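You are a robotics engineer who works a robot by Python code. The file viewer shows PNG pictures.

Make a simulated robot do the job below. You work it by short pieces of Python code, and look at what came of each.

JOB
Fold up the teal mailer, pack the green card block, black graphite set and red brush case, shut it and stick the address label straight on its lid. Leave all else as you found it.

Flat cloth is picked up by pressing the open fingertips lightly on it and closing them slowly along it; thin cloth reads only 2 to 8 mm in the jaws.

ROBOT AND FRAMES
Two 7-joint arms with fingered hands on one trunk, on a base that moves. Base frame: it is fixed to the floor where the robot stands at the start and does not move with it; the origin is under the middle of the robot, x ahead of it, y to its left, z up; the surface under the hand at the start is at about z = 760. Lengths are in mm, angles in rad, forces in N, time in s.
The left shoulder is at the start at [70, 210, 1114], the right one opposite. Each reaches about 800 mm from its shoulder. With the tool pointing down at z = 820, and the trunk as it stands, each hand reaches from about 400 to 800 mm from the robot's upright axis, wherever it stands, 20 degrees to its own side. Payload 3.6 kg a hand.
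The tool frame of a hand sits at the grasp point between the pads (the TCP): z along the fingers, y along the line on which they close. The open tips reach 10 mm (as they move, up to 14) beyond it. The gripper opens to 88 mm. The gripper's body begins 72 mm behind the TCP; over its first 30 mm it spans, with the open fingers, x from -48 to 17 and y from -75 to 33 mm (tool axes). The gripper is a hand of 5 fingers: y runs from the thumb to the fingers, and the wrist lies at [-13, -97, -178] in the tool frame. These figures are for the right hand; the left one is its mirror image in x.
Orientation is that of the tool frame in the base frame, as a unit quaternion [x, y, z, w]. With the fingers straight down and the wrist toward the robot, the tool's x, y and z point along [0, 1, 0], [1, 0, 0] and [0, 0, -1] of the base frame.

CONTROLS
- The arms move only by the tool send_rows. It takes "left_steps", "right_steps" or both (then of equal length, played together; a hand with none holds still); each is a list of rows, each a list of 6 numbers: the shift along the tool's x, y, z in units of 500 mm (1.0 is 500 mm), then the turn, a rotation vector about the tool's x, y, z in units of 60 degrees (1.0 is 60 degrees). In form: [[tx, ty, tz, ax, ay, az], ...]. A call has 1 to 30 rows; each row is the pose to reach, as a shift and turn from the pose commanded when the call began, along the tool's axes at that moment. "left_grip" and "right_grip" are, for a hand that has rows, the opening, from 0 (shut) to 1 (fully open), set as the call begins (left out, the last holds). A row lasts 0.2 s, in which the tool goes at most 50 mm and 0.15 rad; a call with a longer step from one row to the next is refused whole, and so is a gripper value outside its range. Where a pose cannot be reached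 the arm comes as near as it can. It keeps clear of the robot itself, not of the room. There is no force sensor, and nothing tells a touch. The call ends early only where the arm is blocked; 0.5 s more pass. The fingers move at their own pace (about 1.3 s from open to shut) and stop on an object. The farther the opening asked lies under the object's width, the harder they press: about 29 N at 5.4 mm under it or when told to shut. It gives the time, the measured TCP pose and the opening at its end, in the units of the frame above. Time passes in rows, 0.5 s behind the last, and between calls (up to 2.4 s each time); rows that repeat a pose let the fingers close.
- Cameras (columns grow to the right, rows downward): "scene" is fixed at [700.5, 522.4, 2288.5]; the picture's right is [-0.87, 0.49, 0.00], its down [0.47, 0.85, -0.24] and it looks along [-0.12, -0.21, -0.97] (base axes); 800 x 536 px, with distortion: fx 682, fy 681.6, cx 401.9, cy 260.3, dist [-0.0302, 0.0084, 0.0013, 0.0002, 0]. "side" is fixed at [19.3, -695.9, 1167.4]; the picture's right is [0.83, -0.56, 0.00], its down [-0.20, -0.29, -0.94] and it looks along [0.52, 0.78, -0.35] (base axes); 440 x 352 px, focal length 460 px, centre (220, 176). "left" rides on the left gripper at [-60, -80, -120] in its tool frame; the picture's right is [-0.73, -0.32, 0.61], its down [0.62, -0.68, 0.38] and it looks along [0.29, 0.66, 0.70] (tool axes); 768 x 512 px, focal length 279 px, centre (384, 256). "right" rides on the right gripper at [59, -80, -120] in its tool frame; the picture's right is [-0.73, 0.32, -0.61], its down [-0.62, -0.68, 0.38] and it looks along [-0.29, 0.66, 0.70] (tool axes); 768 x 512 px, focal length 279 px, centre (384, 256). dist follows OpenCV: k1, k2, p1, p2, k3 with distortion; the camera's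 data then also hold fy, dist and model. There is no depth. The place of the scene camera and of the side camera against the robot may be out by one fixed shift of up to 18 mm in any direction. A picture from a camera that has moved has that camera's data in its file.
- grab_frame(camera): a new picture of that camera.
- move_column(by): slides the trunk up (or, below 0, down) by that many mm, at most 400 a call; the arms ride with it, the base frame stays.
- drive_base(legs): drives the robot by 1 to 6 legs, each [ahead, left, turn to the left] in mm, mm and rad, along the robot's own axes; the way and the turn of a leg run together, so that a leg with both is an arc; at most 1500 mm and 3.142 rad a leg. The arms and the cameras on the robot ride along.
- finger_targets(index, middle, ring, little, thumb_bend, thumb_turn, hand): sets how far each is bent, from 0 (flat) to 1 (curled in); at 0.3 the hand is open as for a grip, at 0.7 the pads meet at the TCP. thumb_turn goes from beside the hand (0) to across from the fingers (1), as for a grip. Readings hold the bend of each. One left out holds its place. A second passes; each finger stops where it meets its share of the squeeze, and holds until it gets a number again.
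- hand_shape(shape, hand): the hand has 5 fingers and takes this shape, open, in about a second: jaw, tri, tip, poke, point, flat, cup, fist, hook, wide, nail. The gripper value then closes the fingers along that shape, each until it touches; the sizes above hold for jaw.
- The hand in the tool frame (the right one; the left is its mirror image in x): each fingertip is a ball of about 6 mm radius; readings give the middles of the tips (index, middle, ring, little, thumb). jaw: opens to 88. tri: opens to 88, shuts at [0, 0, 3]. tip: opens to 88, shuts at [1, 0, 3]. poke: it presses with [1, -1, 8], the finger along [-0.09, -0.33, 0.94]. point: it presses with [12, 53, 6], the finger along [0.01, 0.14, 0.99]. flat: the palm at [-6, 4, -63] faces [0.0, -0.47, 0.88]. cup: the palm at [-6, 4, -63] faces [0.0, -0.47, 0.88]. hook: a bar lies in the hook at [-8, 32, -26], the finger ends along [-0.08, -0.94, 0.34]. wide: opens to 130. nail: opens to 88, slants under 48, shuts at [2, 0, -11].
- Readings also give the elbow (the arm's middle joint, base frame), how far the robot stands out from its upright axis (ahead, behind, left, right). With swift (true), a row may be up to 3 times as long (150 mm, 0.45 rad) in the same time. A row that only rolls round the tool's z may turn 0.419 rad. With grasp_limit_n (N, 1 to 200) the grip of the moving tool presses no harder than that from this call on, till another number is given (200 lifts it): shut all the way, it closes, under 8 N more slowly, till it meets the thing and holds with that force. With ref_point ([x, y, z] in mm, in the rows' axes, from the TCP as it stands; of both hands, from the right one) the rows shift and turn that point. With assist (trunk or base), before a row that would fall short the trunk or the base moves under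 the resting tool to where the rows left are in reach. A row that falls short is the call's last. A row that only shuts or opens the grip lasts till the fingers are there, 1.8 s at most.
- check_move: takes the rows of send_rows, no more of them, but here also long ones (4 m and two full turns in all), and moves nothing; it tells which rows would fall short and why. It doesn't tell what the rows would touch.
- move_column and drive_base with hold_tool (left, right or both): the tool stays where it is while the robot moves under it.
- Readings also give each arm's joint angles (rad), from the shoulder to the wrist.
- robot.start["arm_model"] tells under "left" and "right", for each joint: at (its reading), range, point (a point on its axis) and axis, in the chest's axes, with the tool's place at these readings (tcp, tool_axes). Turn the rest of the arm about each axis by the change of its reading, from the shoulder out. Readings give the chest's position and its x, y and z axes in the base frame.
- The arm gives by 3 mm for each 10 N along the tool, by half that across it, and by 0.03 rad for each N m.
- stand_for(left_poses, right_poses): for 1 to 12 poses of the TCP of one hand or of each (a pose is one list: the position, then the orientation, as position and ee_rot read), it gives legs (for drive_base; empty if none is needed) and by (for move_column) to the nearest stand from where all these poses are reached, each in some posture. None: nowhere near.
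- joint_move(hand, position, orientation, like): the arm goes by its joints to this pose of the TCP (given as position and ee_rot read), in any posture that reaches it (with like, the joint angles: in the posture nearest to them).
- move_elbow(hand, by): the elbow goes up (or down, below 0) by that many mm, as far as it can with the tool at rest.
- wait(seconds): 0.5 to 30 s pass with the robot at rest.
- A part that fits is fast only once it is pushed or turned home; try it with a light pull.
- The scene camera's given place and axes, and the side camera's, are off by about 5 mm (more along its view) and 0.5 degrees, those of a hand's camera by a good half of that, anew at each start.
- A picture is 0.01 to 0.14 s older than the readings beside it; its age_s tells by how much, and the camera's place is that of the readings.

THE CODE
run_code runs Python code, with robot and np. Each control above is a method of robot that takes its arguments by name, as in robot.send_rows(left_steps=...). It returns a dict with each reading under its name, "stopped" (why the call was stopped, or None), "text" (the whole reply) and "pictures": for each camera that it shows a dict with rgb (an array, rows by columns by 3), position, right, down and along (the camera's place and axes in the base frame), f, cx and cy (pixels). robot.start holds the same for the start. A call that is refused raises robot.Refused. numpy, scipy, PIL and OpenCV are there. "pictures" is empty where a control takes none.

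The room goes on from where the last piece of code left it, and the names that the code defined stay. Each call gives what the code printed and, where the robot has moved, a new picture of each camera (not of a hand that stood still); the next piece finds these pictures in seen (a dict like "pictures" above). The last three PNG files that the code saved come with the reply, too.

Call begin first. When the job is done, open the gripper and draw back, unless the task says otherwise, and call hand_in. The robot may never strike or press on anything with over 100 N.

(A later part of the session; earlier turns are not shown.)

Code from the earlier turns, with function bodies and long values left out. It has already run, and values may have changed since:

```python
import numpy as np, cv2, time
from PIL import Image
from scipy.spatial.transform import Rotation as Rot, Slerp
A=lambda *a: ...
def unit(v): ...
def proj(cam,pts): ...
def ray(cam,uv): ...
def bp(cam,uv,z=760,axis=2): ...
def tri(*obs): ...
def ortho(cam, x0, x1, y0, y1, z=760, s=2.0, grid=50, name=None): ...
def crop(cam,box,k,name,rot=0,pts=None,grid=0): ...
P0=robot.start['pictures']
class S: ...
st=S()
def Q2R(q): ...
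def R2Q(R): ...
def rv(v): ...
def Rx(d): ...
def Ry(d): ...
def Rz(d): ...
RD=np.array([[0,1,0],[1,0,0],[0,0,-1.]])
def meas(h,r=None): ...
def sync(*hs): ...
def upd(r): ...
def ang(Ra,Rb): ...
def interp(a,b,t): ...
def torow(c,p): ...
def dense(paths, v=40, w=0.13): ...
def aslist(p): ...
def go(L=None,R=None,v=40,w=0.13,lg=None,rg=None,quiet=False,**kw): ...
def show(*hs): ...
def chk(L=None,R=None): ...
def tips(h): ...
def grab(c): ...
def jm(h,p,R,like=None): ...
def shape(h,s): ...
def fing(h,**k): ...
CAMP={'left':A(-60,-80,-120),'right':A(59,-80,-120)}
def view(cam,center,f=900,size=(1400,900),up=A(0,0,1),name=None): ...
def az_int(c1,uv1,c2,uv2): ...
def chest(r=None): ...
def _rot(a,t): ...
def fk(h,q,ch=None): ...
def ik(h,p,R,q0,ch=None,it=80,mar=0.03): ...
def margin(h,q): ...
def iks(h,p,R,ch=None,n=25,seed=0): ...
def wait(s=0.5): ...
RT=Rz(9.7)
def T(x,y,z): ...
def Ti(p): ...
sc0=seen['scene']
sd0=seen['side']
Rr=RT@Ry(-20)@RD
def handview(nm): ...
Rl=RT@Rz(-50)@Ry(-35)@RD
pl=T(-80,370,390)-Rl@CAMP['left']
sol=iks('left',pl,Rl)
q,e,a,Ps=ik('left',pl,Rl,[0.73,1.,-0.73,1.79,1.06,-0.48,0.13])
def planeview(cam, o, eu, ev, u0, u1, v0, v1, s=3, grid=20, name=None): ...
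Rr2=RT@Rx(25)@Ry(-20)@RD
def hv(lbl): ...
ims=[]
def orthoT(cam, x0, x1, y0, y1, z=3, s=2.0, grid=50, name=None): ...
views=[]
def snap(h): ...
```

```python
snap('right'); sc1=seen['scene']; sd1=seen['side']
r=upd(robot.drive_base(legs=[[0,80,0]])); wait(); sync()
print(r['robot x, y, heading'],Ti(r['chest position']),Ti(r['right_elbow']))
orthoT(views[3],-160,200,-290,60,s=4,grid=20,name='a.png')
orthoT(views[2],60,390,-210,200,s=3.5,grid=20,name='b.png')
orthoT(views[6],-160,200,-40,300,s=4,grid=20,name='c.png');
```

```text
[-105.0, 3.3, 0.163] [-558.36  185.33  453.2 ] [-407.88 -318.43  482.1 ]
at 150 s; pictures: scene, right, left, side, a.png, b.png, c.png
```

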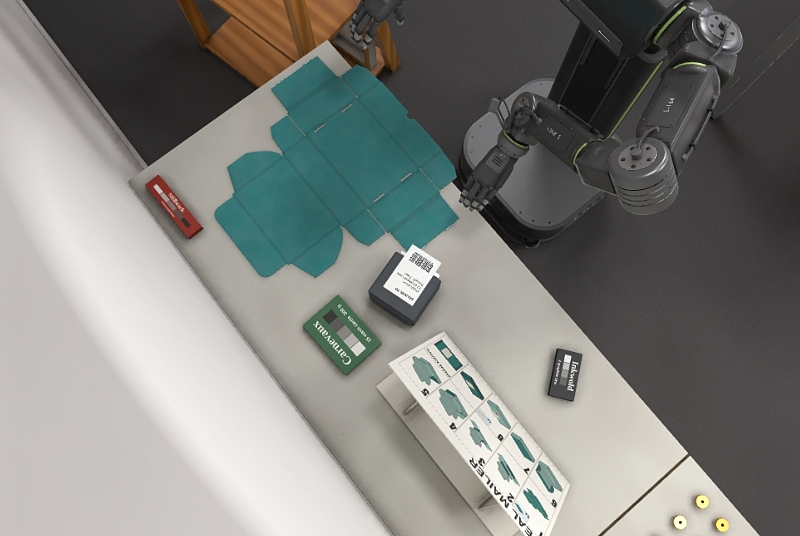

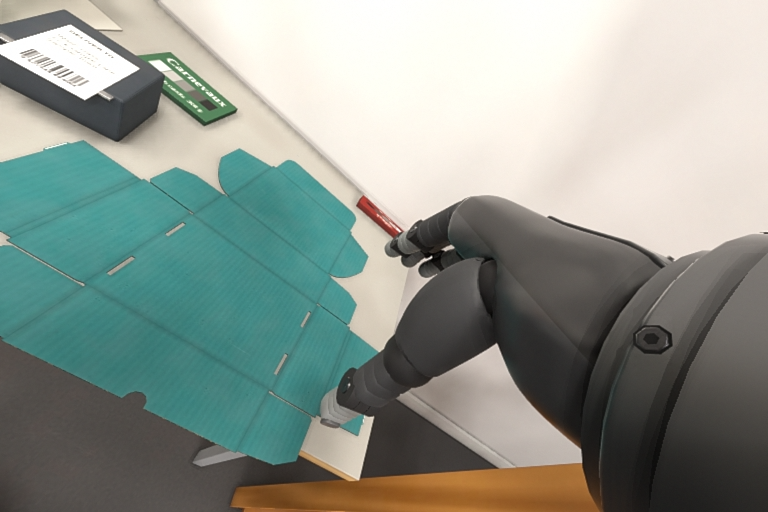

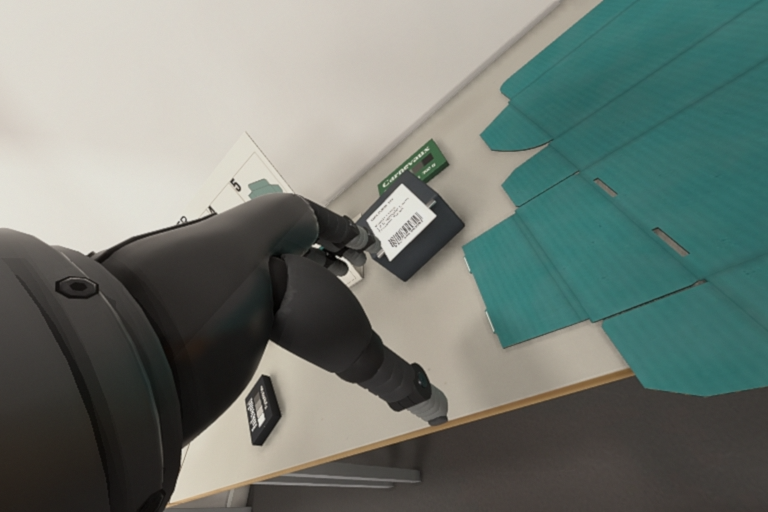

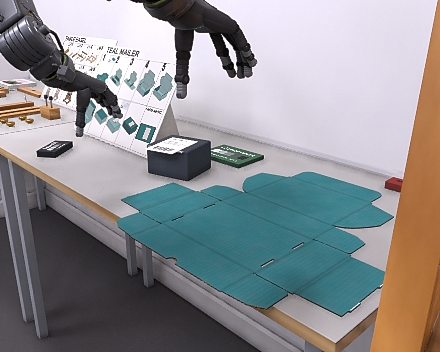

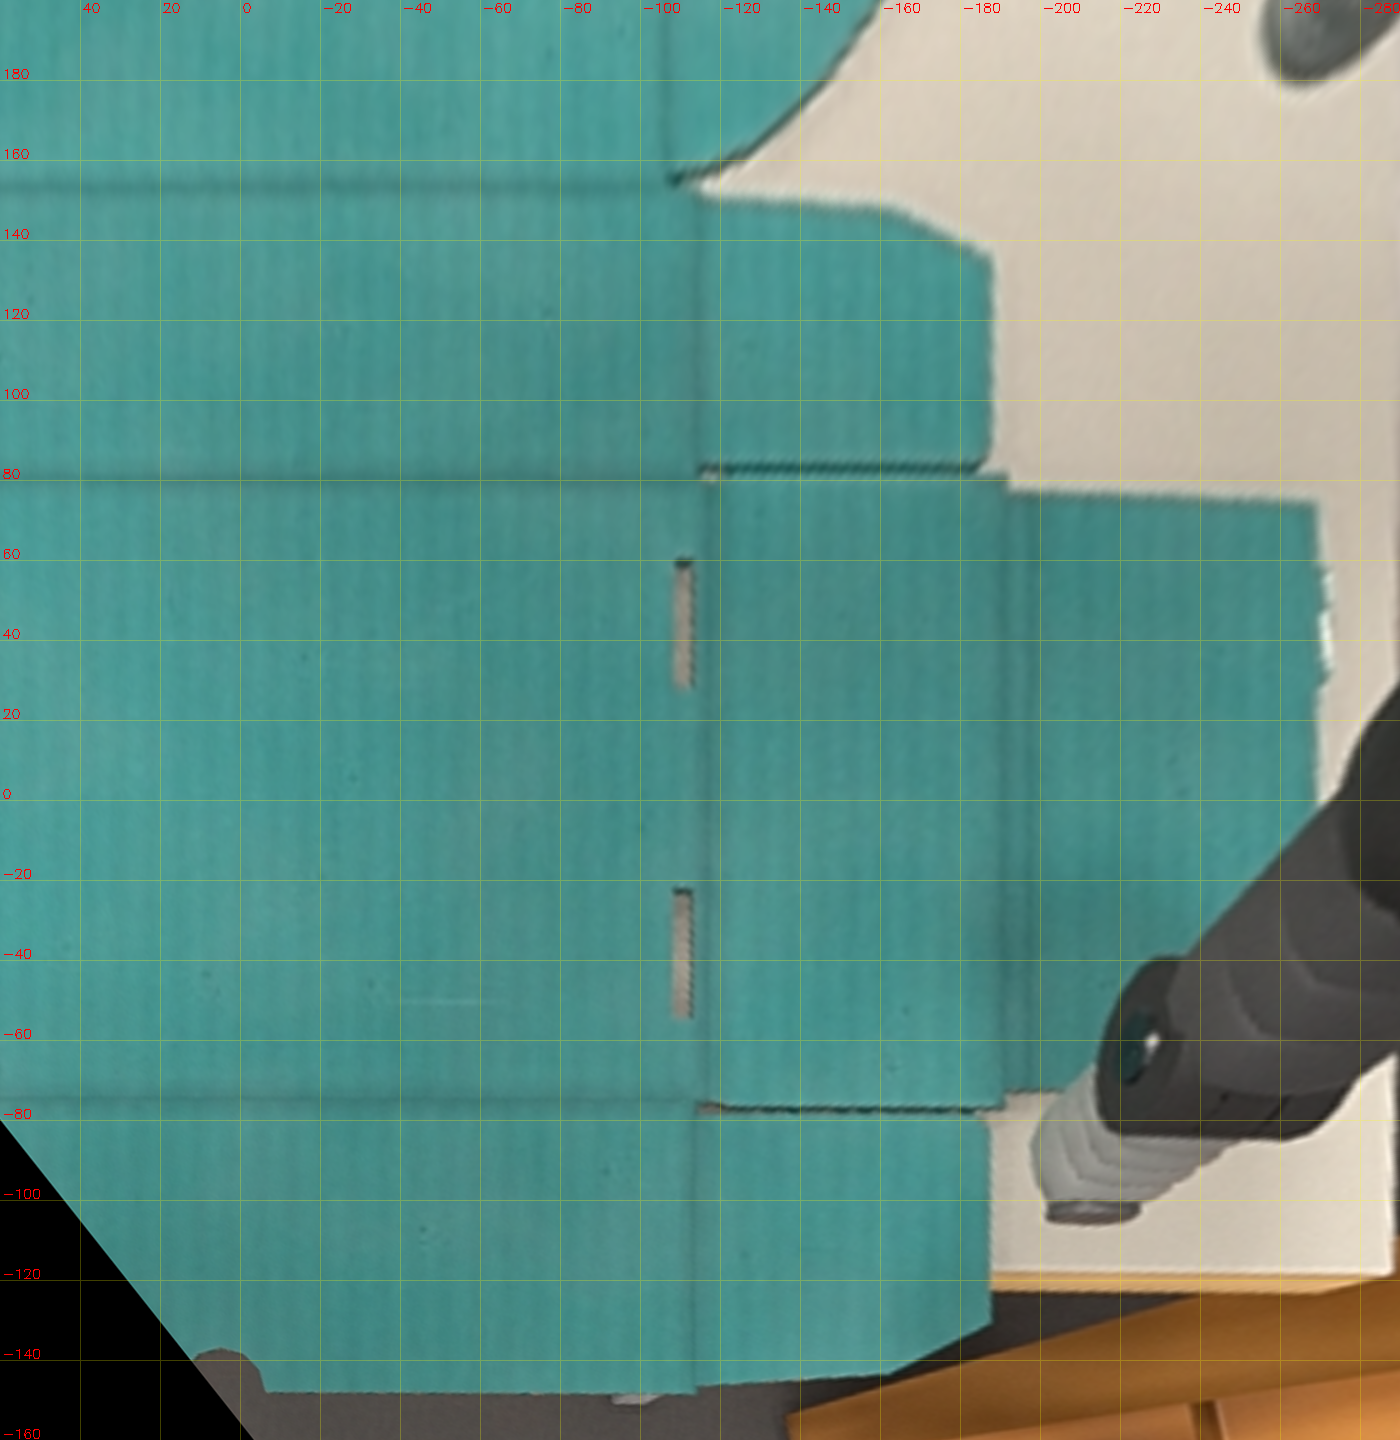

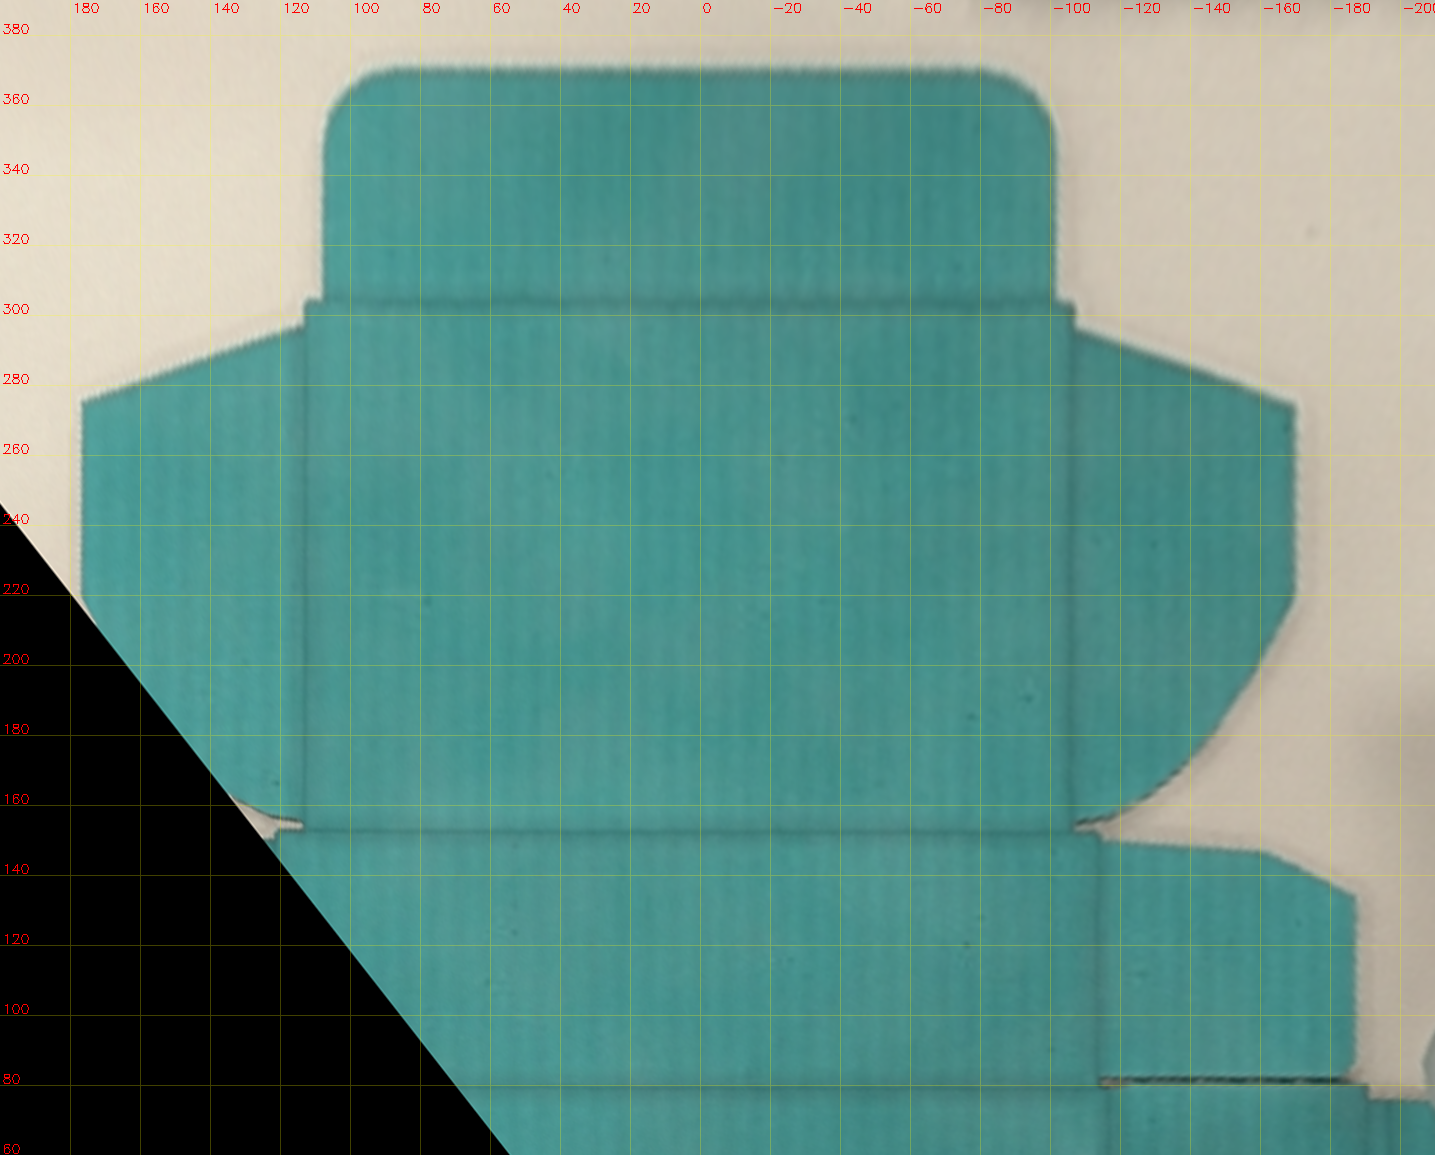

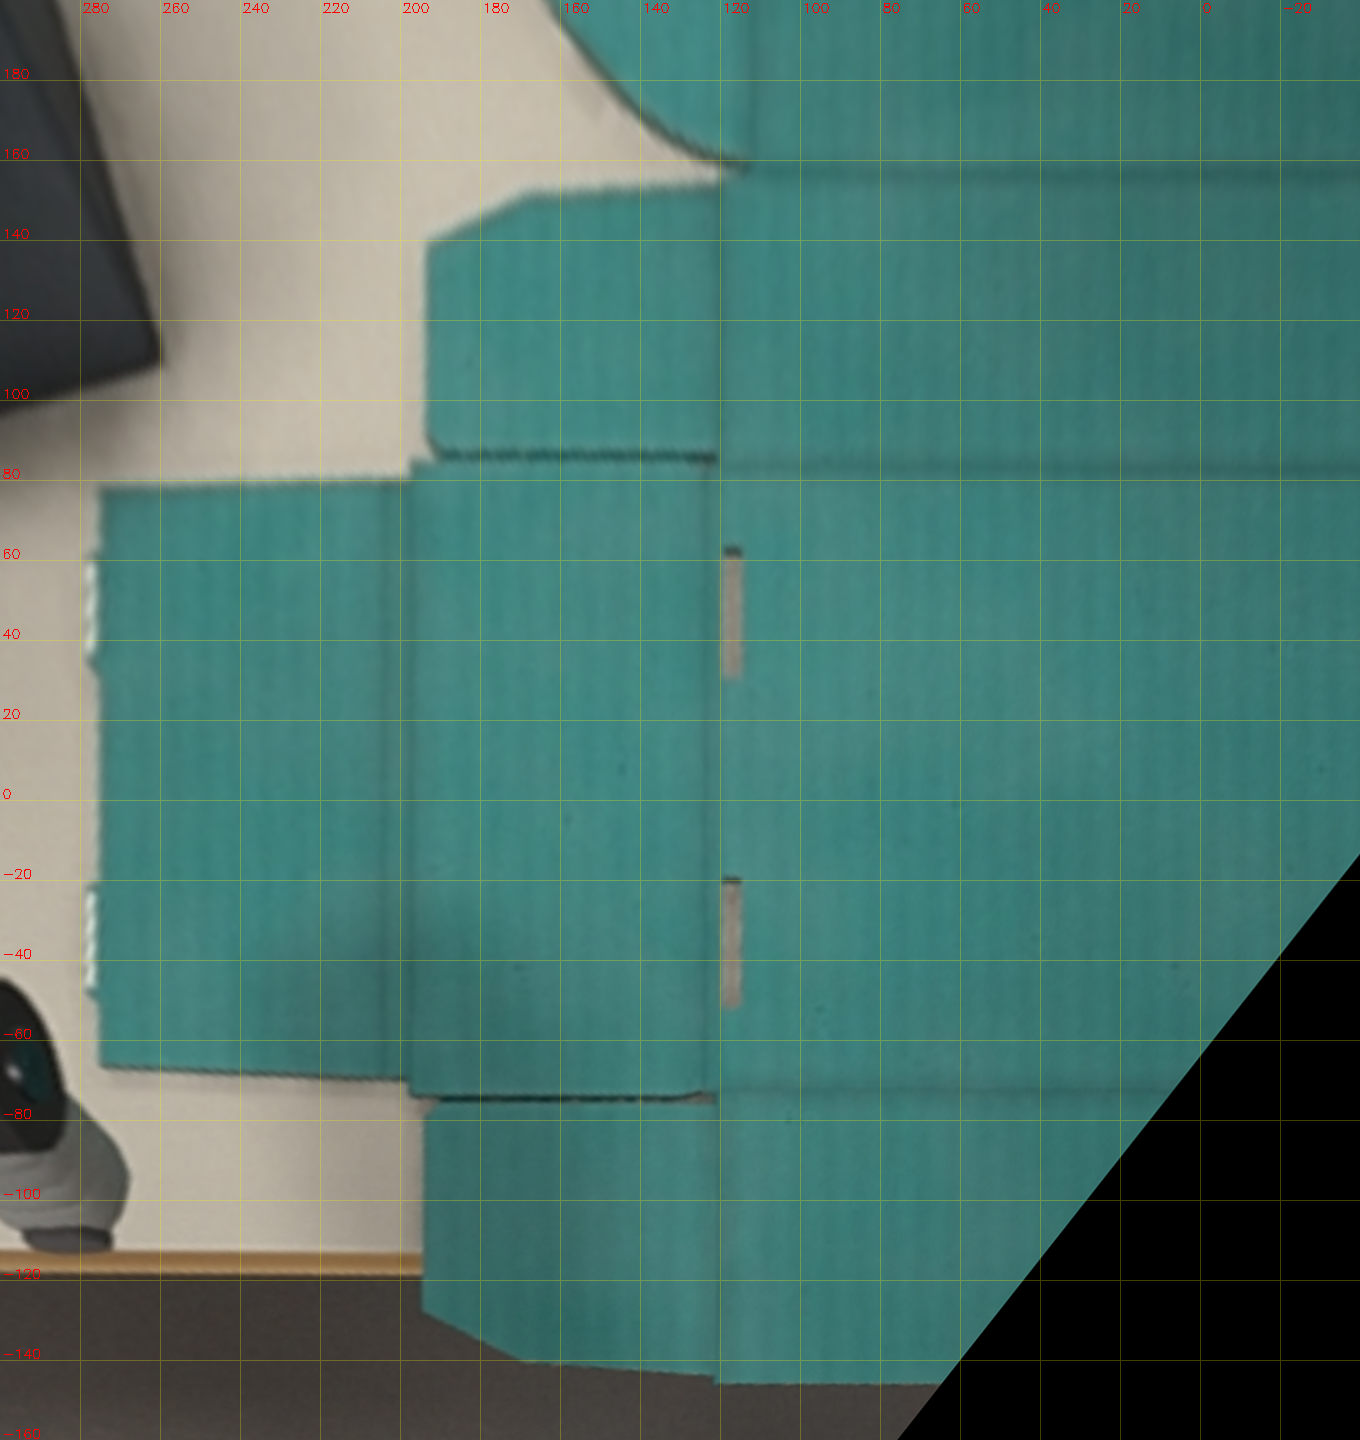

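```python
src4 = r'''
from scipy.optimize import least_squares
from scipy.ndimage import map_coordinates, gaussian_filter
HX,HY,HW,HH=77.5,120.3,117.5,73.3
def mir(P,sx=1,sy=1): return [(x*sx,y*sy) for x,y in P]
PAN={}
def addp(n,par,poly,hp,ax,hinge_edges): PAN[n]=dict(par=par,poly=np.array([(x,y,0.) for x,y in poly]),hp=A(hp[0],hp[1],0) if hp else None,ax=A(*ax) if ax else None,he=hinge_edges)
addp('base',None,[(-HX,-HY),(HX,-HY),(HX,HY),(-HX,HY)],None,None,[0,1,2,3])
X1=HX+HH; X2=X1+151.2; X3=X2+66.7
addp('f','base',[(-HX,HW),(-X1,HW),(-X1,10.5),(-X1+7,7),(-X1+10.5,0),(-X1+7,-7),(-X1,-10.5),(-X1,-HW),(-HX,-HW)],(-HX,0),(0,1,0),[0,7,8])
addp('b','base',[(HX,HW),(X1,HW),(X1,-HW),(HX,-HW)],(HX,0),(0,-1,0),[0,1,2,3])
ear=[(80.3,HW),(80.3,188),(84,191),(133,191),(145.5,166),(148.8,HW)]
for nm,par,sx in (('ef','f',-1),('eb','b',1)):
    for s,sy in (('l',1),('r',-1)): addp(nm+s,par,mir(ear,sx,sy),(0,HW*sy),(sy,0,0),[5])
addp('l','b',[(X1,110),(X2,110),(X2,-110),(X1,-110)],(X1,0),(0,-1,0),[0,1,2,3])
addp('t','l',[(X2,104.7),(X3-22,104.7),(X3-12,103),(X3-5,97),(X3-1.2,90),(X3,82),(X3,-82),(X3-1.2,-90),(X3-5,-97),(X3-12,-103),(X3-22,-104.7),(X2,-104.7)],(X2,0),(0,-1,0),[11])
dust=[(153.3,110),(155.5,121),(163,133),(177,146.5),(197,160.5),(218,173.5),(273,173.5),(294.5,110)]
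for s,sy in (('l',1),('r',-1)):
    addp('d'+s,'l',mir(dust,1,sy),(0,110*sy),(sy,0,0),[7])
    addp('s'+s,'base',mir([(-79,HY),(-79,194.5),(79,194.5),(79,HY)],1,sy),(0,HY*sy),(sy,0,0),[1,3])
    addp('p'+s,'s'+s,mir([(-75,194.5),(-75,201),(75,201),(75,194.5)],1,sy),(0,194.5*sy),(sy,0,0),[1,3])
    addp('i'+s,'p'+s,mir([(-75,201),(-72.3,272),(-55,272),(-53,275),(-29,275),(-27,272),(27,272),(29,275),(53,275),(55,272),(72.3,272),(75,201)],1,sy),(0,201*sy),(sy,0,0),[11])
BX=dict(x=3.5,y=3.5,th=0.,z=2.,rx=0.,ry=0.); BX.update({n:0. for n in PAN if n!='base'})
def frames(B):
    F={'base':(RT@Rz(B['th'])@Ry(B['ry'])@Rx(B['rx']),T(B['x'],B['y'],B['z']))}
    for n,p in PAN.items():
        if n=='base': continue
        R,t=F[p['par']]; Q=_rot(p['ax'],np.radians(B[n])); F[n]=(R@Q,R@(p['hp']-Q@p['hp'])+t)
    return F
def polys(B):
    F=frames(B); return {n:PAN[n]['poly']@F[n][0].T+F[n][1] for n in PAN}
def pp(B,n,x,y,z=0):
    R,t=frames(B)[n]; return R@A(x,y,z)+t
def draw(cam,B,box=None,k=1,name=None,col=(255,60,0),pts=None,gam=1.0,only=None):
    rgb=cam['rgb']; box=box or (0,0,rgb.shape[1],rgb.shape[0])
    im=Image.fromarray(rgb).crop(box); a=np.array(im.resize((int(im.width*k),int(im.height*k)),Image.BICUBIC))
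    if gam!=1: a=((a/255.)**gam*255).astype(np.uint8)
    if B is not None:
        ov=a.copy()
        for n,P in polys(B).items():
            if only and n not in only: continue
            for i in range(len(P)):
                S_=P[i]+np.linspace(0,1,6)[:,None]*(P[(i+1)%len(P)]-P[i]); uv=proj(cam,S_)
                uv=uv[(np.abs(uv)<3000).all(1)]
                if len(uv)>1: cv2.polylines(ov,[np.round(((uv-box[:2])*k-.5)*8).astype(np.int32)],False,col,1,cv2.LINE_AA,3)
        a=cv2.addWeighted(a,.3,ov,.7,0)
    if pts is not None:
        for u,v in proj(cam,pts):
            if abs(u)<3000: cv2.circle(a,(int((u-box[0])*k),int((v-box[1])*k)),3,(255,0,255),-1)
    if name: Image.fromarray(a).save(name)
    return a
def teal(rgb):
    r=rgb.astype(float); s=r.sum(2)+30
    return (r[...,1]+r[...,2]-2*r[...,0])/s*(1-np.clip((r[...,1]-r[...,2])/(r[...,1]+10)*6-0.9,0,1))
def tealmask(rgb): return teal(rgb)>0.13
CAL={n:np.zeros(6) for n in ('left','right','scene','side')}
def cal(cam,name,d=None):
    d=CAL[name] if d is None else d
    if cam.get('caled'): return cam
    M=np.c_[cam['right'],cam['down'],cam['along']]; M=Rot.from_matrix(M).as_matrix(); M2=M@rv(np.radians(d[3:]))
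    c=dict(cam); c.update(position=cam['position']+M@d[:3],right=M2[:,0],down=M2[:,1],along=M2[:,2],caled=True,name=name); return c
'''
open('h4.py','w').write(src4); exec(src4)
def flat_samples():
    out=[]
    for n,p in PAN.items():
        P=p['poly']; c=P.mean(0)
        for i in range(len(P)):
            if i in p['he']: continue
            a,b=P[i],P[(i+1)%len(P)]; L=np.linalg.norm(b-a)
            if L<15: continue
            nr=unit(np.cross(b-a,[0,0,1])); nr*=np.sign(nr@((a+b)/2-c))
            for t in np.arange(5,L-4,7): out.append((a+(b-a)*t/L,nr))
    S_=np.array([o[0] for o in out]); N=np.array([o[1] for o in out])
    keep=~((np.abs(np.abs(S_[:,0])-79.5)<2)&(np.abs(S_[:,1])<196))
    return S_[keep],N[keep]
S_,N_=flat_samples(); print(len(S_))
allv=[(v,v['hand']) for v in views]+[(sc0,'scene'),(sd0,'side'),(P0['right'],'right'),(P0['left'],'left'),(seen['right'],'right'),(seen['left'],'left')]
def unpack(x): return {n:x[4+6*i:10+6*i] for i,n in enumerate(CAL)}
def world(x,S): return (S*x[-1]) @ (RT@Rz(x[2])).T + T(x[0],x[1],x[3])
x=np.r_[3.5,3.5,0,2,np.zeros(24),1.0]; x[4+12:4+15]=np.c_[sc0['right'],sc0['down'],sc0['along']].T@A(9,-4,0)
TE=[gaussian_filter(teal(v['rgb']),0.6) for v,_ in allv]
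for it,rng in enumerate([9,6,4,3]):
    obs=[]; D=unpack(x)
    for (v,n),te in zip(allv,TE):
        c=cal(v,n,D[n]); uv=proj(c,world(x,S_)); 
        tg=np.cross(N_,[0,0,1]); t2=proj(c,world(x,S_+tg))-uv; nn=np.c_[t2[:,1],-t2[:,0]]; nn/=np.linalg.norm(nn,axis=1)[:,None]+1e-9
        nn*=np.sign(((proj(c,world(x,S_+N_))-uv)*nn).sum(1))[:,None]
        H,W=te.shape; ok=(uv[:,0]>12)&(uv[:,0]<W-12)&(uv[:,1]>12)&(uv[:,1]<H-12)
        ts=np.arange(-rng-2,rng+2.01,0.25); I=[];U=[]
        for i in np.where(ok)[0]:
            pts=uv[i]+ts[:,None]*nn[i]; pr_=map_coordinates(te,[pts[:,1]-.5,pts[:,0]-.5],order=1)
            if pr_[:4].mean()>0.2 and pr_[-4:].mean()<0.05:
                g=-np.gradient(pr_); g=np.clip(g-0.3*g.max(),0,None); t0=(g*ts).sum()/g.sum()
                I.append(i);U.append(uv[i]+t0*nn[i])
        obs.append((np.array(I,int),np.array(U).reshape(-1,2),nn[I]))
    def res(x):
        D=unpack(x); R=[]
        for (v,n),(I,U,nn) in zip(allv,obs):
            if len(I): R.append(((proj(cal(v,n,D[n]),world(x,S_[I]))-U)*nn).sum(1)/1.5)
        for n in CAL: R.append(D[n]/(A(3,3,3,.3,.3,.3) if n in('left','right') else A(12,12,12,.5,.5,.5)))
        R.append([(x[3]-2)/3,(x[-1]-1)/0.01]); return np.concatenate(R)
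    s=least_squares(res,x,loss='soft_l1'); x=s.x
    print(it,[len(o[0]) for o in obs],np.sqrt(np.mean(s.fun**2))*1.5,x[:4],x[-1]*100)
print(unpack(x))
```

```text
241
0 [142, 140, 100, 157, 139, 95, 140, 183, 225, 185, 120, 86, 182, 107] 0.8183676929501607 [ 5.04  5.28 -0.21  4.24] 99.64095971659155
1 [142, 144, 102, 160, 143, 96, 141, 186, 226, 205, 120, 89, 185, 110] 0.6724642759349276 [ 5.07  5.3  -0.21  4.2 ] 99.64502809245045
2 [143, 145, 102, 160, 144, 96, 143, 187, 226, 217, 120, 90, 188, 111] 0.6294253635368838 [ 5.07  5.3  -0.21  4.11] 99.64322305652273
3 [144, 145, 102, 160, 145, 96, 143, 188, 226, 223, 121, 91, 187, 111] 0.6137514435627363 [ 5.08  5.3  -0.21  4.12] 99.64185365708424
{'left': array([-1.36,  0.98,  2.78,  0.13,  0.07,  0.04]), 'right': array([-1.16, -3.74,  0.87, -0.02,  0.19, -0.  ]), 'scene': array([-3.9 ,  8.67, 16.6 ,  0.11, -0.37,  0.7 ]), 'side': array([ 6.74,  5.09, 11.76,  0.02,  0.42, -0.1 ])}
at 150 s; pictures: none, as the robot has not moved
```

```python
for n,d in unpack(x).items(): CAL[n]=d.copy()
def circ(cam,pts,r,box,k,gam=0.6):
    a=draw(cam,None,box,k,gam=gam)
    for p in pts:
        d=unit(p-cam['position']); e1=unit(np.cross(d,[0.1,0.2,1])); e2=np.cross(d,e1); t=np.linspace(0,2*np.pi,30)
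        uv=proj(cam,p+r*(np.cos(t)[:,None]*e1+np.sin(t)[:,None]*e2))
        if np.abs(uv).max()<3000: cv2.polylines(a,[np.round(((uv-box[:2])*k-.5)*8).astype(np.int32)],True,(255,0,255),1,cv2.LINE_AA,3)
    return a
cR=seen['right']; cL=seen['left']
rows=[]
for c,h,b1,b2 in ((cR,'right',(375,215,445,285),(305,365,375,435)),(cL,'left',(323,215,393,285),(393,365,463,435))):
    rows.append(np.hstack([circ(cc,tips(h),6,b,5.5) for cc in (c,cal(c,h)) for b in (b1,b2)]))
Image.fromarray(np.vstack(rows)).save('a.png')
TP=np.r_[tips('left'),tips('right')]
Image.fromarray(np.hstack([circ(cal(seen['side'],'side'),TP,6,(50,0,270,160),4),circ(cal(seen['scene'],'scene'),TP,6,(430,150,510,230),8)])).save('b.png')
```

```text
at 150 s; pictures: a.png, b.png
```

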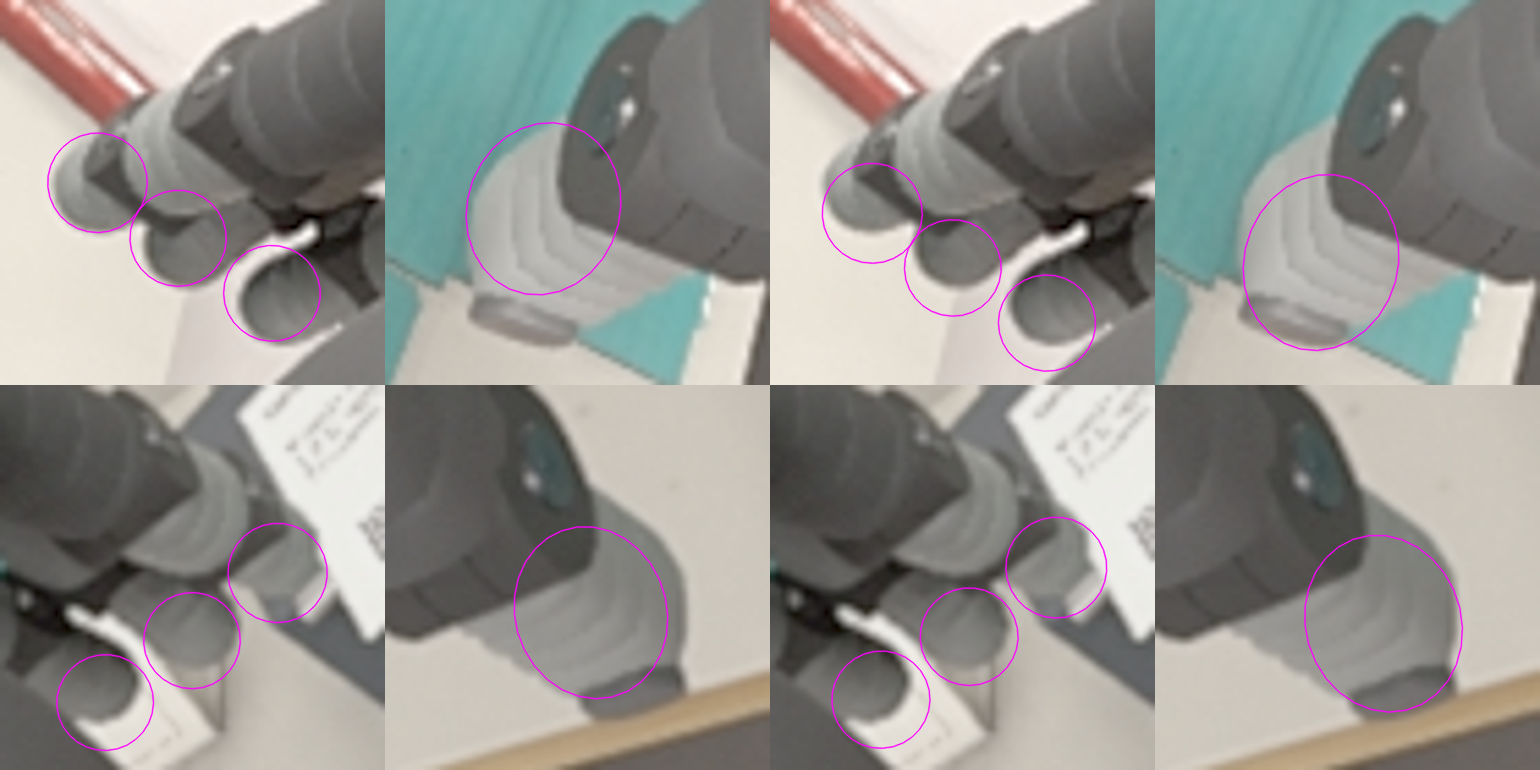

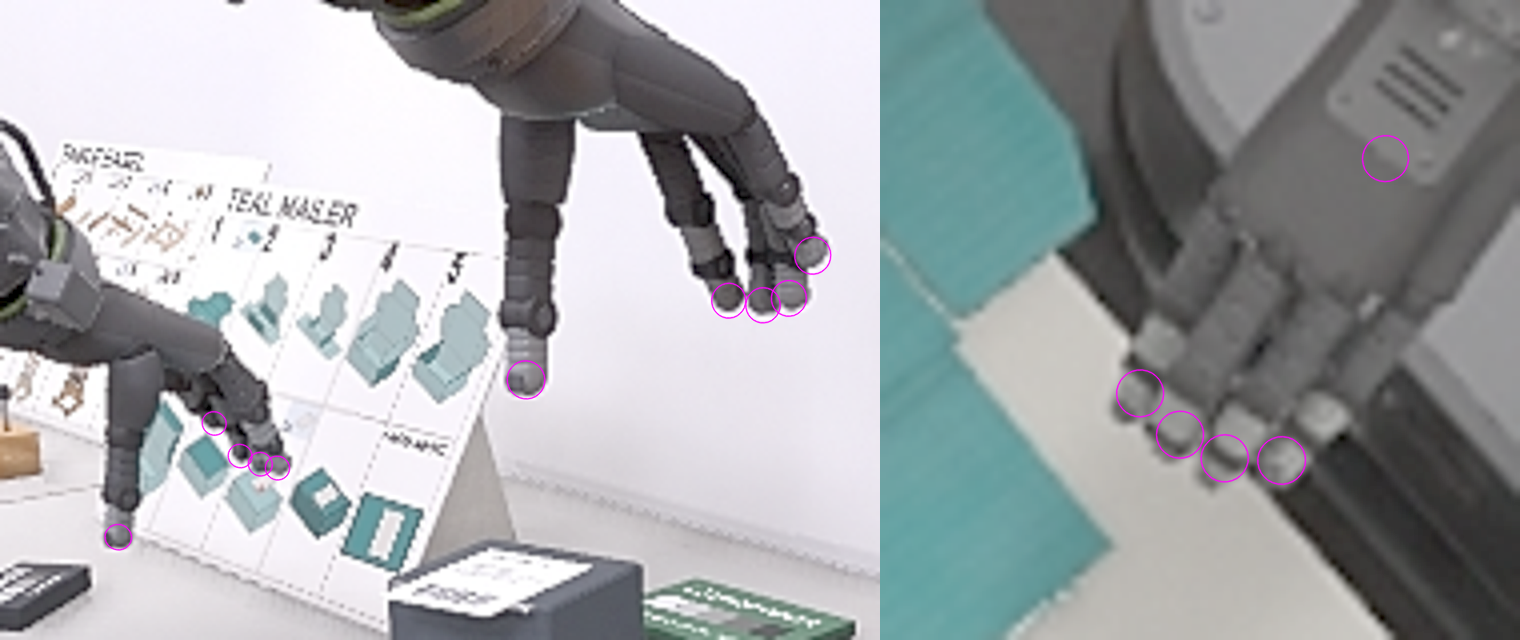

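```python
tipR=np.array([[5,49,2],[-9,50,3],[-23,50,0],[0,-50,1.]]); tipL=tipR*A(-1,1,1)
pxR=np.array([[392.6,248.8],[408.6,259.5],[426.1,270.1],[335,405.9]]); pxL=np.array([[374.5,248.6],[358.8,259.0],[340.8,269.0],[433.4,405.9]])
tw={h:meas(h)[0]+t@meas(h)[1].T for h,t in (('right',tipR),('left',tipL))}
def res2(x):
    D=unpack(x)
    return np.r_[res(x),(proj(cal(cR,'right',D['right']),tw['right'])-pxR).ravel()*3,(proj(cal(cL,'left',D['left']),tw['left'])-pxL).ravel()*3]
s=least_squares(res2,x,loss='soft_l1'); x2=s.x; print(np.sqrt(np.mean(s.fun**2))*1.5,x2[:4],x2[-1]*100,unpack(x2),s.fun[-16:]/3)
for n,d in unpack(x2).items(): CAL[n]=d.copy()
BX.update(x=x2[0],y=x2[1],th=x2[2],z=x2[3])
src5=r'''
def OR(yaw=0,pitch=0,roll=0):
    # table frame: pitch>0 swings the fingers forward from straight down; roll about the forward axis
    return RT@Rz(yaw)@Ry(-pitch)@Rx(roll)@RD
def at(pt,R,tl=(0,0,0)): return (T(*pt)-R@np.asarray(tl,float),R)
def chestT(X,Y,Z,yaw=0): return (T(X,Y,Z),RT@Rz(yaw))
def emu(h,poses,q0,ch=None,n=4):
    q=np.array(q0,float); out=[]; prev=fk(h,q,ch)[:2]
    for p in poses:
        k=max(1,int(np.linalg.norm(p[0]-prev[0])/40),int(ang(p[1],prev[1])/0.15))
        for j in range(k):
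            pi=interp(prev,p,(j+1)/k); q,e,a,Ps=ik(h,pi[0],pi[1],q,ch,it=15,mar=0.005); out.append((e,a,margin(h,q).min(),Ti(Ps[3]),q.copy()))
        prev=p
    return out
def bestq(h,poses,ch=None,n=16,top=3,verbose=True):
    R=[]
    for m,q,Ps in iks(h,poses[0][0],poses[0][1],ch,n=n):
        o=emu(h,poses,q,ch); e=max(a[0] for a in o); an=max(a[1] for a in o); mm=min(a[2] for a in o)
        el=np.array([a[3] for a in o]); mq=min(a[4][3] for a in o)
        R.append((mm-e/10-an/5,e,an,q,el.min(0),el.max(0),mq))
    R.sort(key=lambda r:-r[0])
    if verbose:
        if not R: print(h,'no IK')
        for r in R[:top]: print(h,'score %.2f e %.1f a %.1f'%r[:3],r[3],'elbow',np.round(r[4]),np.round(r[5]))
    return R
def cams(*names):
    return [cal(grab(n),n) for n in names]
def sn(n): return cal(seen[n],n)
def tipsT(h): return Ti(tips(h))
'''
open('h5.py','w').write(src5); exec(src5)
FLAT={'left':A(9,89,-16),'right':A(-9,89,-16)}
Rp=OR(0,0); Rf=OR(-15,10)
rp=[at((25,-45,80),Rp),at((25,-45,8),Rp)]
lp=[at(p,Rf,FLAT['left']) for p in [(-170,60,-20),(-135,60,-20),(-130,60,20),(-90,60,55),(-50,60,55)]]
for c in [(-560,150,453),(-560,150,520),(-500,150,500),(-600,150,400)]:
    print(c); bestq('right',rp,chestT(*c),top=2); bestq('left',lp,chestT(*c),top=2)
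```

```text
0.7251984355413217 [ 4.09  4.69 -0.23  3.42] 99.66110678454318 {'left': array([-0.83,  1.99,  2.67,  0.16,  0.15,  0.  ]), 'right': array([-0.21, -1.16,  1.39,  0.08,  0.06,  0.08]), 'scene': array([-3.75,  8.01, 17.27,  0.12, -0.36,  0.71]), 'side': array([ 6.27,  6.12, 10.79,  0.02,  0.43, -0.09])} [ 1.42 -1.69 -0.3   0.25 -0.57  0.63  0.31  0.08 -1.22 -2.26  0.13  0.16  0.79  1.28 -0.13 -0.08]
(-560, 150, 453)
right score 0.27 e 0.0 a 0.0 [ 1.32  0.74 -1.84  1.57 -2.47  0.84 -1.84] elbow [-256. -247.  346.] [-253. -223.  385.]
right score 0.26 e 0.0 a 0.0 [ 0.64  0.6  -0.81  1.57  0.43 -1.15  0.72] elbow [-325. -216.  233.] [-318. -197.  252.]
left score 0.18 e 0.0 a 0.0 [ 0.01  0.18 -1.2   1.7  -0.65 -1.1   1.14] elbow [-478.  372.  147.] [-398.  388.  161.]
left score 0.15 e 0.0 a 0.0 [-0.45 -0.18 -0.64  1.7  -0.8  -0.68  0.55] elbow [-602.  268.  159.] [-504.  288.  174.]
(-560, 150, 520)
right score 0.44 e 0.0 a 0.0 [ 0.58  0.53 -0.85  1.39  0.36 -0.97  0.72] elbow [-324. -199.  286.] [-323. -169.  301.]
right score 0.27 e 0.0 a 0.0 [ 0.34 -0.13  0.15  1.39 -0.09 -1.08 -0.14] elbow [-362.  -33.  243.] [-358.  -26.  245.]
left score 0.37 e 0.0 a 0.0 [ 0.    0.12 -1.18  1.41 -0.77 -0.91  1.3 ] elbow [-481.  362.  213.] [-406.  374.  225.]
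left score 0.17 e 0.0 a 0.0 [-0.39 -0.23 -0.54  1.41 -0.97 -0.47  0.75] elbow [-582.  275.  224.] [-496.  282.  237.]
(-500, 150, 500)
right score 0.32 e 0.0 a 0.0 [ 0.46  0.68 -0.84  1.72  0.31 -1.09  0.85] elbow [-307. -236.  263.] [-302. -213.  282.]
right score 0.20 e 0.0 a 0.0 [ 0.16 -0.16  0.14  1.72 -0.08 -1.21 -0.17] elbow [-362.  -22.  203.] [-357.  -16.  205.]
left score 0.26 e 0.0 a 0.0 [-0.11  0.17 -1.25  1.57 -0.85 -1.02  1.32] elbow [-456.  379.  193.] [-385.  388.  197.]
left score 0.20 e 0.0 a 0.0 [-0.58 -0.19 -0.61  1.57 -1.1  -0.5   0.82] elbow [-574.  281.  209.] [-495.  290.  237.]
(-600, 150, 400)
right score 0.50 e 0.0 a 0.0 [ 1.48  0.68 -1.9   1.47 -2.25  0.82 -1.97] elbow [-279. -233.  330.] [-274. -213.  368.]
right score 0.25 e 0.0 a 0.0 [ 0.9   0.62 -0.99  1.47 -2.53  1.15 -2.39] elbow [-322. -220.  225.] [-315. -204.  250.]
left score 0.07 e 0.0 a 0.0 [ 0.1   0.18 -1.16  1.83 -0.5  -1.21  1.  ] elbow [-489.  362.   97.] [-403.  387.  121.]
left score 0.02 e 0.0 a 0.0 [ 1.4  -0.25 -2.54  1.83 -2.8   1.35 -0.64] elbow [-248.  266.  327.] [-230.  302.  409.]
at 150 s; pictures: none, as the robot has not moved
```

```python
r=upd(robot.move_column(by=67)); wait(); sync()
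def jpath(h,q1,n=8):
    q0=np.array(st.last[h+'_joint angles'])
    for t in np.linspace(0,1,n):
        p,R,Ps,_=fk(h,q0+(q1-q0)*t); print('  tcp',np.round(Ti(p)),'wrist',np.round(Ti(Ps[5])),'elb',np.round(Ti(Ps[3])))
pR=at((-20,-20,260),OR(0,20)); pL=at((-190,330,200),OR(-10,20))
qR,e,a,_=ik('right',*pR,[0.58,0.53,-0.85,1.39,0.36,-0.97,0.72]); print(qR,e,a); jpath('right',qR)
qL,e,a,_=ik('left',*pL,[0.,0.3,-0.8,1.8,-0.3,-0.9,0.8]); print(qL,e,a); jpath('left',qL)
```

```text
[ 0.49  0.82 -0.7   2.13  0.2  -1.2   0.94] 0.0271184709248459 0.00393928907481718
  tcp [-124.  -66.  365.] wrist [-250.  -79.  523.] elb [-410. -323.  548.]
  tcp [-152.   46.  365.] wrist [-233.  -65.  514.] elb [-383. -315.  540.]
  tcp [-164.  129.  420.] wrist [-218.  -49.  502.] elb [-358. -305.  522.]
  tcp [-135.  157.  491.] wrist [-204.  -34.  488.] elb [-338. -294.  493.]
  tcp [-70. 130. 524.] wrist [-192.  -22.  471.] elb [-328. -281.  457.]
  tcp [ -3.  72. 485.] wrist [-183.  -17.  451.] elb [-329. -268.  415.]
  tcp [ 20.  14. 383.] wrist [-175.  -20.  426.] elb [-342. -254.  372.]
  tcp [-20. -20. 260.] wrist [-172.  -33.  394.] elb [-369. -240.  332.]
[-0.25  0.72 -0.53  2.48 -0.23 -1.07  0.82] 9.120828728778255 0.20963319471272285
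  tcp [-101.  278.  241.] wrist [-228.  269.  399.] elb [-205.  501.  576.]
  tcp [-157.  199.  217.] wrist [-259.  243.  387.] elb [-203.  509.  497.]
  tcp [-195.  146.  222.] wrist [-280.  234.  385.] elb [-223.  518.  422.]
  tcp [-207.  125.  237.] wrist [-290.  239.  383.] elb [-263.  530.  357.]
  tcp [-198.  136.  244.] wrist [-294.  258.  375.] elb [-319.  542.  308.]
  tcp [-183.  178.  236.] wrist [-299.  289.  361.] elb [-385.  556.  278.]
  tcp [-176.  246.  215.] wrist [-311.  326.  343.] elb [-455.  571.  269.]
  tcp [-184.  329.  193.] wrist [-332.  368.  326.] elb [-523.  586.  280.]
at 152 s; pictures: scene, right, left, side
```

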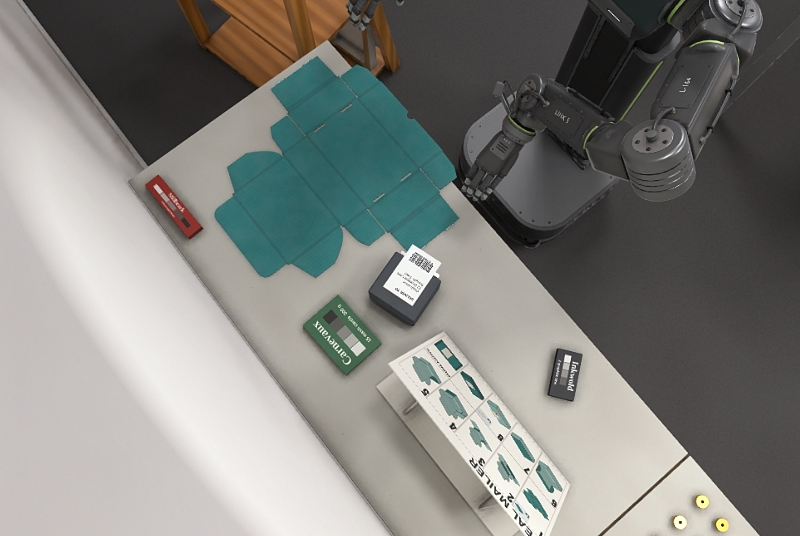

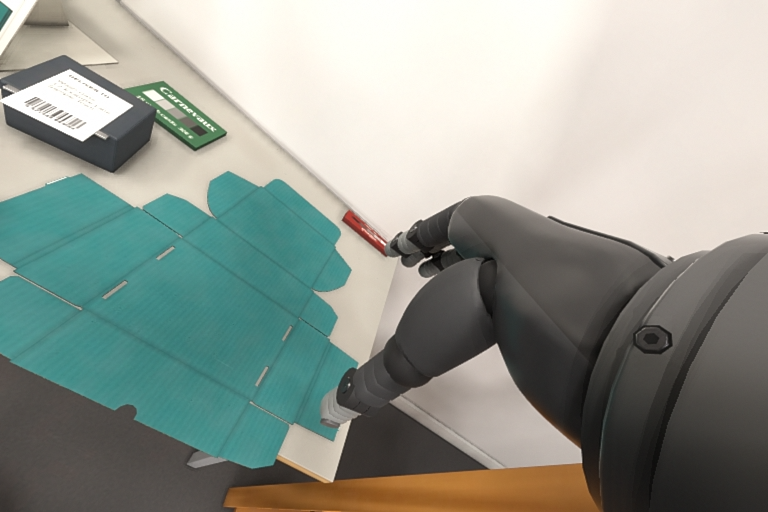

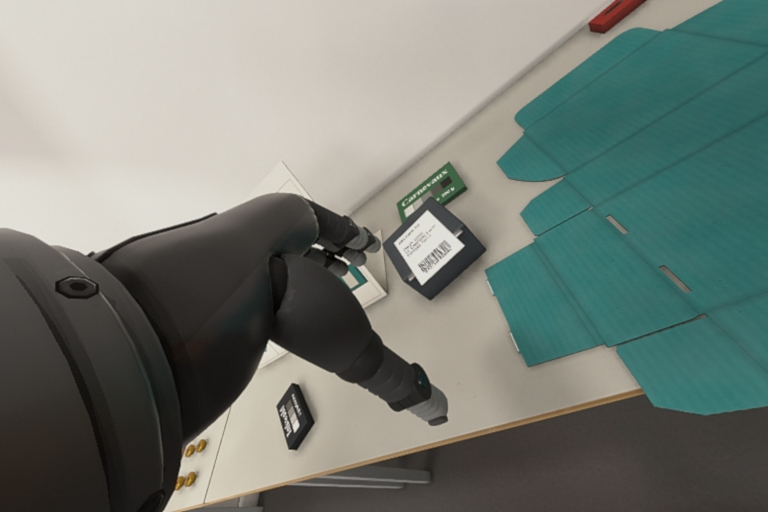

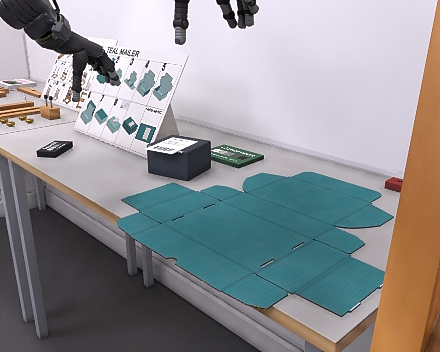

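```python
pL=at((-110,400,200),OR(-10,20))
qL,e,a,_=ik('left',*pL,[0.,0.5,-0.6,2.2,-0.2,-1.0,0.8]); print(qL,e,a)
jm('left',*pL,qL)
go(R=at((-20,20,330),OR(0,30)))
pR=at((0,20,300),OR(0,40)); qR,e,a,_=ik('right',*pR,[0.49,0.82,-0.7,2.13,0.2,-1.,0.94]); print(qR,e,a); jpath('right',qR)
try: jm('right',*pR,qR)
except robot.Refused as ex: print(ex)
```

```text
[-0.11  0.9  -0.37  2.3   0.12 -0.9   0.79] 0.02240529651683653 0.002250389213030331
left p [304.8 285.8 959.2] err [ 0.62 -0.95 -0.8 ] rot err [-0.26 -0.2  -0.08] w 88.0 q [-0.103, 0.899, -0.375, 2.297, 0.119, -0.901, 0.796] elb [-103.0, 451.0, 1076.4]
right p [ 440.6  -93.4 1098.2] err [-16.32 -20.74   8.2 ] rot err [-0.92  4.08 -0.35] w 82.2 q [1.847, 0.977, -2.121, 2.321, -2.859, 1.203, -1.37] elb [226.3, -400.8, 1316.5]
[ 0.41  0.69 -0.71  2.14 -0.27 -1.07  1.05] 0.009813895698492848 0.0009018514658531163
  tcp [-41.   1. 341.] wrist [-206.  -11.  458.] elb [-304. -268.  557.]
  tcp [-101.  109.  304.] wrist [-204.   11.  449.] elb [-289. -258.  524.]
  tcp [-154.  198.  339.] wrist [-202.   29.  441.] elb [-281. -249.  486.]
  tcp [-161.  240.  415.] wrist [-200.   41.  433.] elb [-281. -240.  446.]
  tcp [-115.  224.  477.] wrist [-196.   46.  424.] elb [-291. -231.  405.]
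  tcp [-45. 163. 479.] wrist [-193.   42.  412.] elb [-310. -222.  366.]
  tcp [  5.  87. 412.] wrist [-189.   29.  396.] elb [-338. -214.  330.]
  tcp [ -0.  20. 300.] wrist [-189.    7.  374.] elb [-374. -207.  299.]
right p [ 477.   -69.4 1059. ] err [ 0.37 -0.11 -1.  ] rot err [ 0.19  0.11 -0.05] w 82.2 q [0.567, 0.815, -0.918, 2.152, -0.269, -1.119, 1.248] elb [169.1, -378.9, 1100.6]
at 160 s; pictures: scene, right, left, side
```

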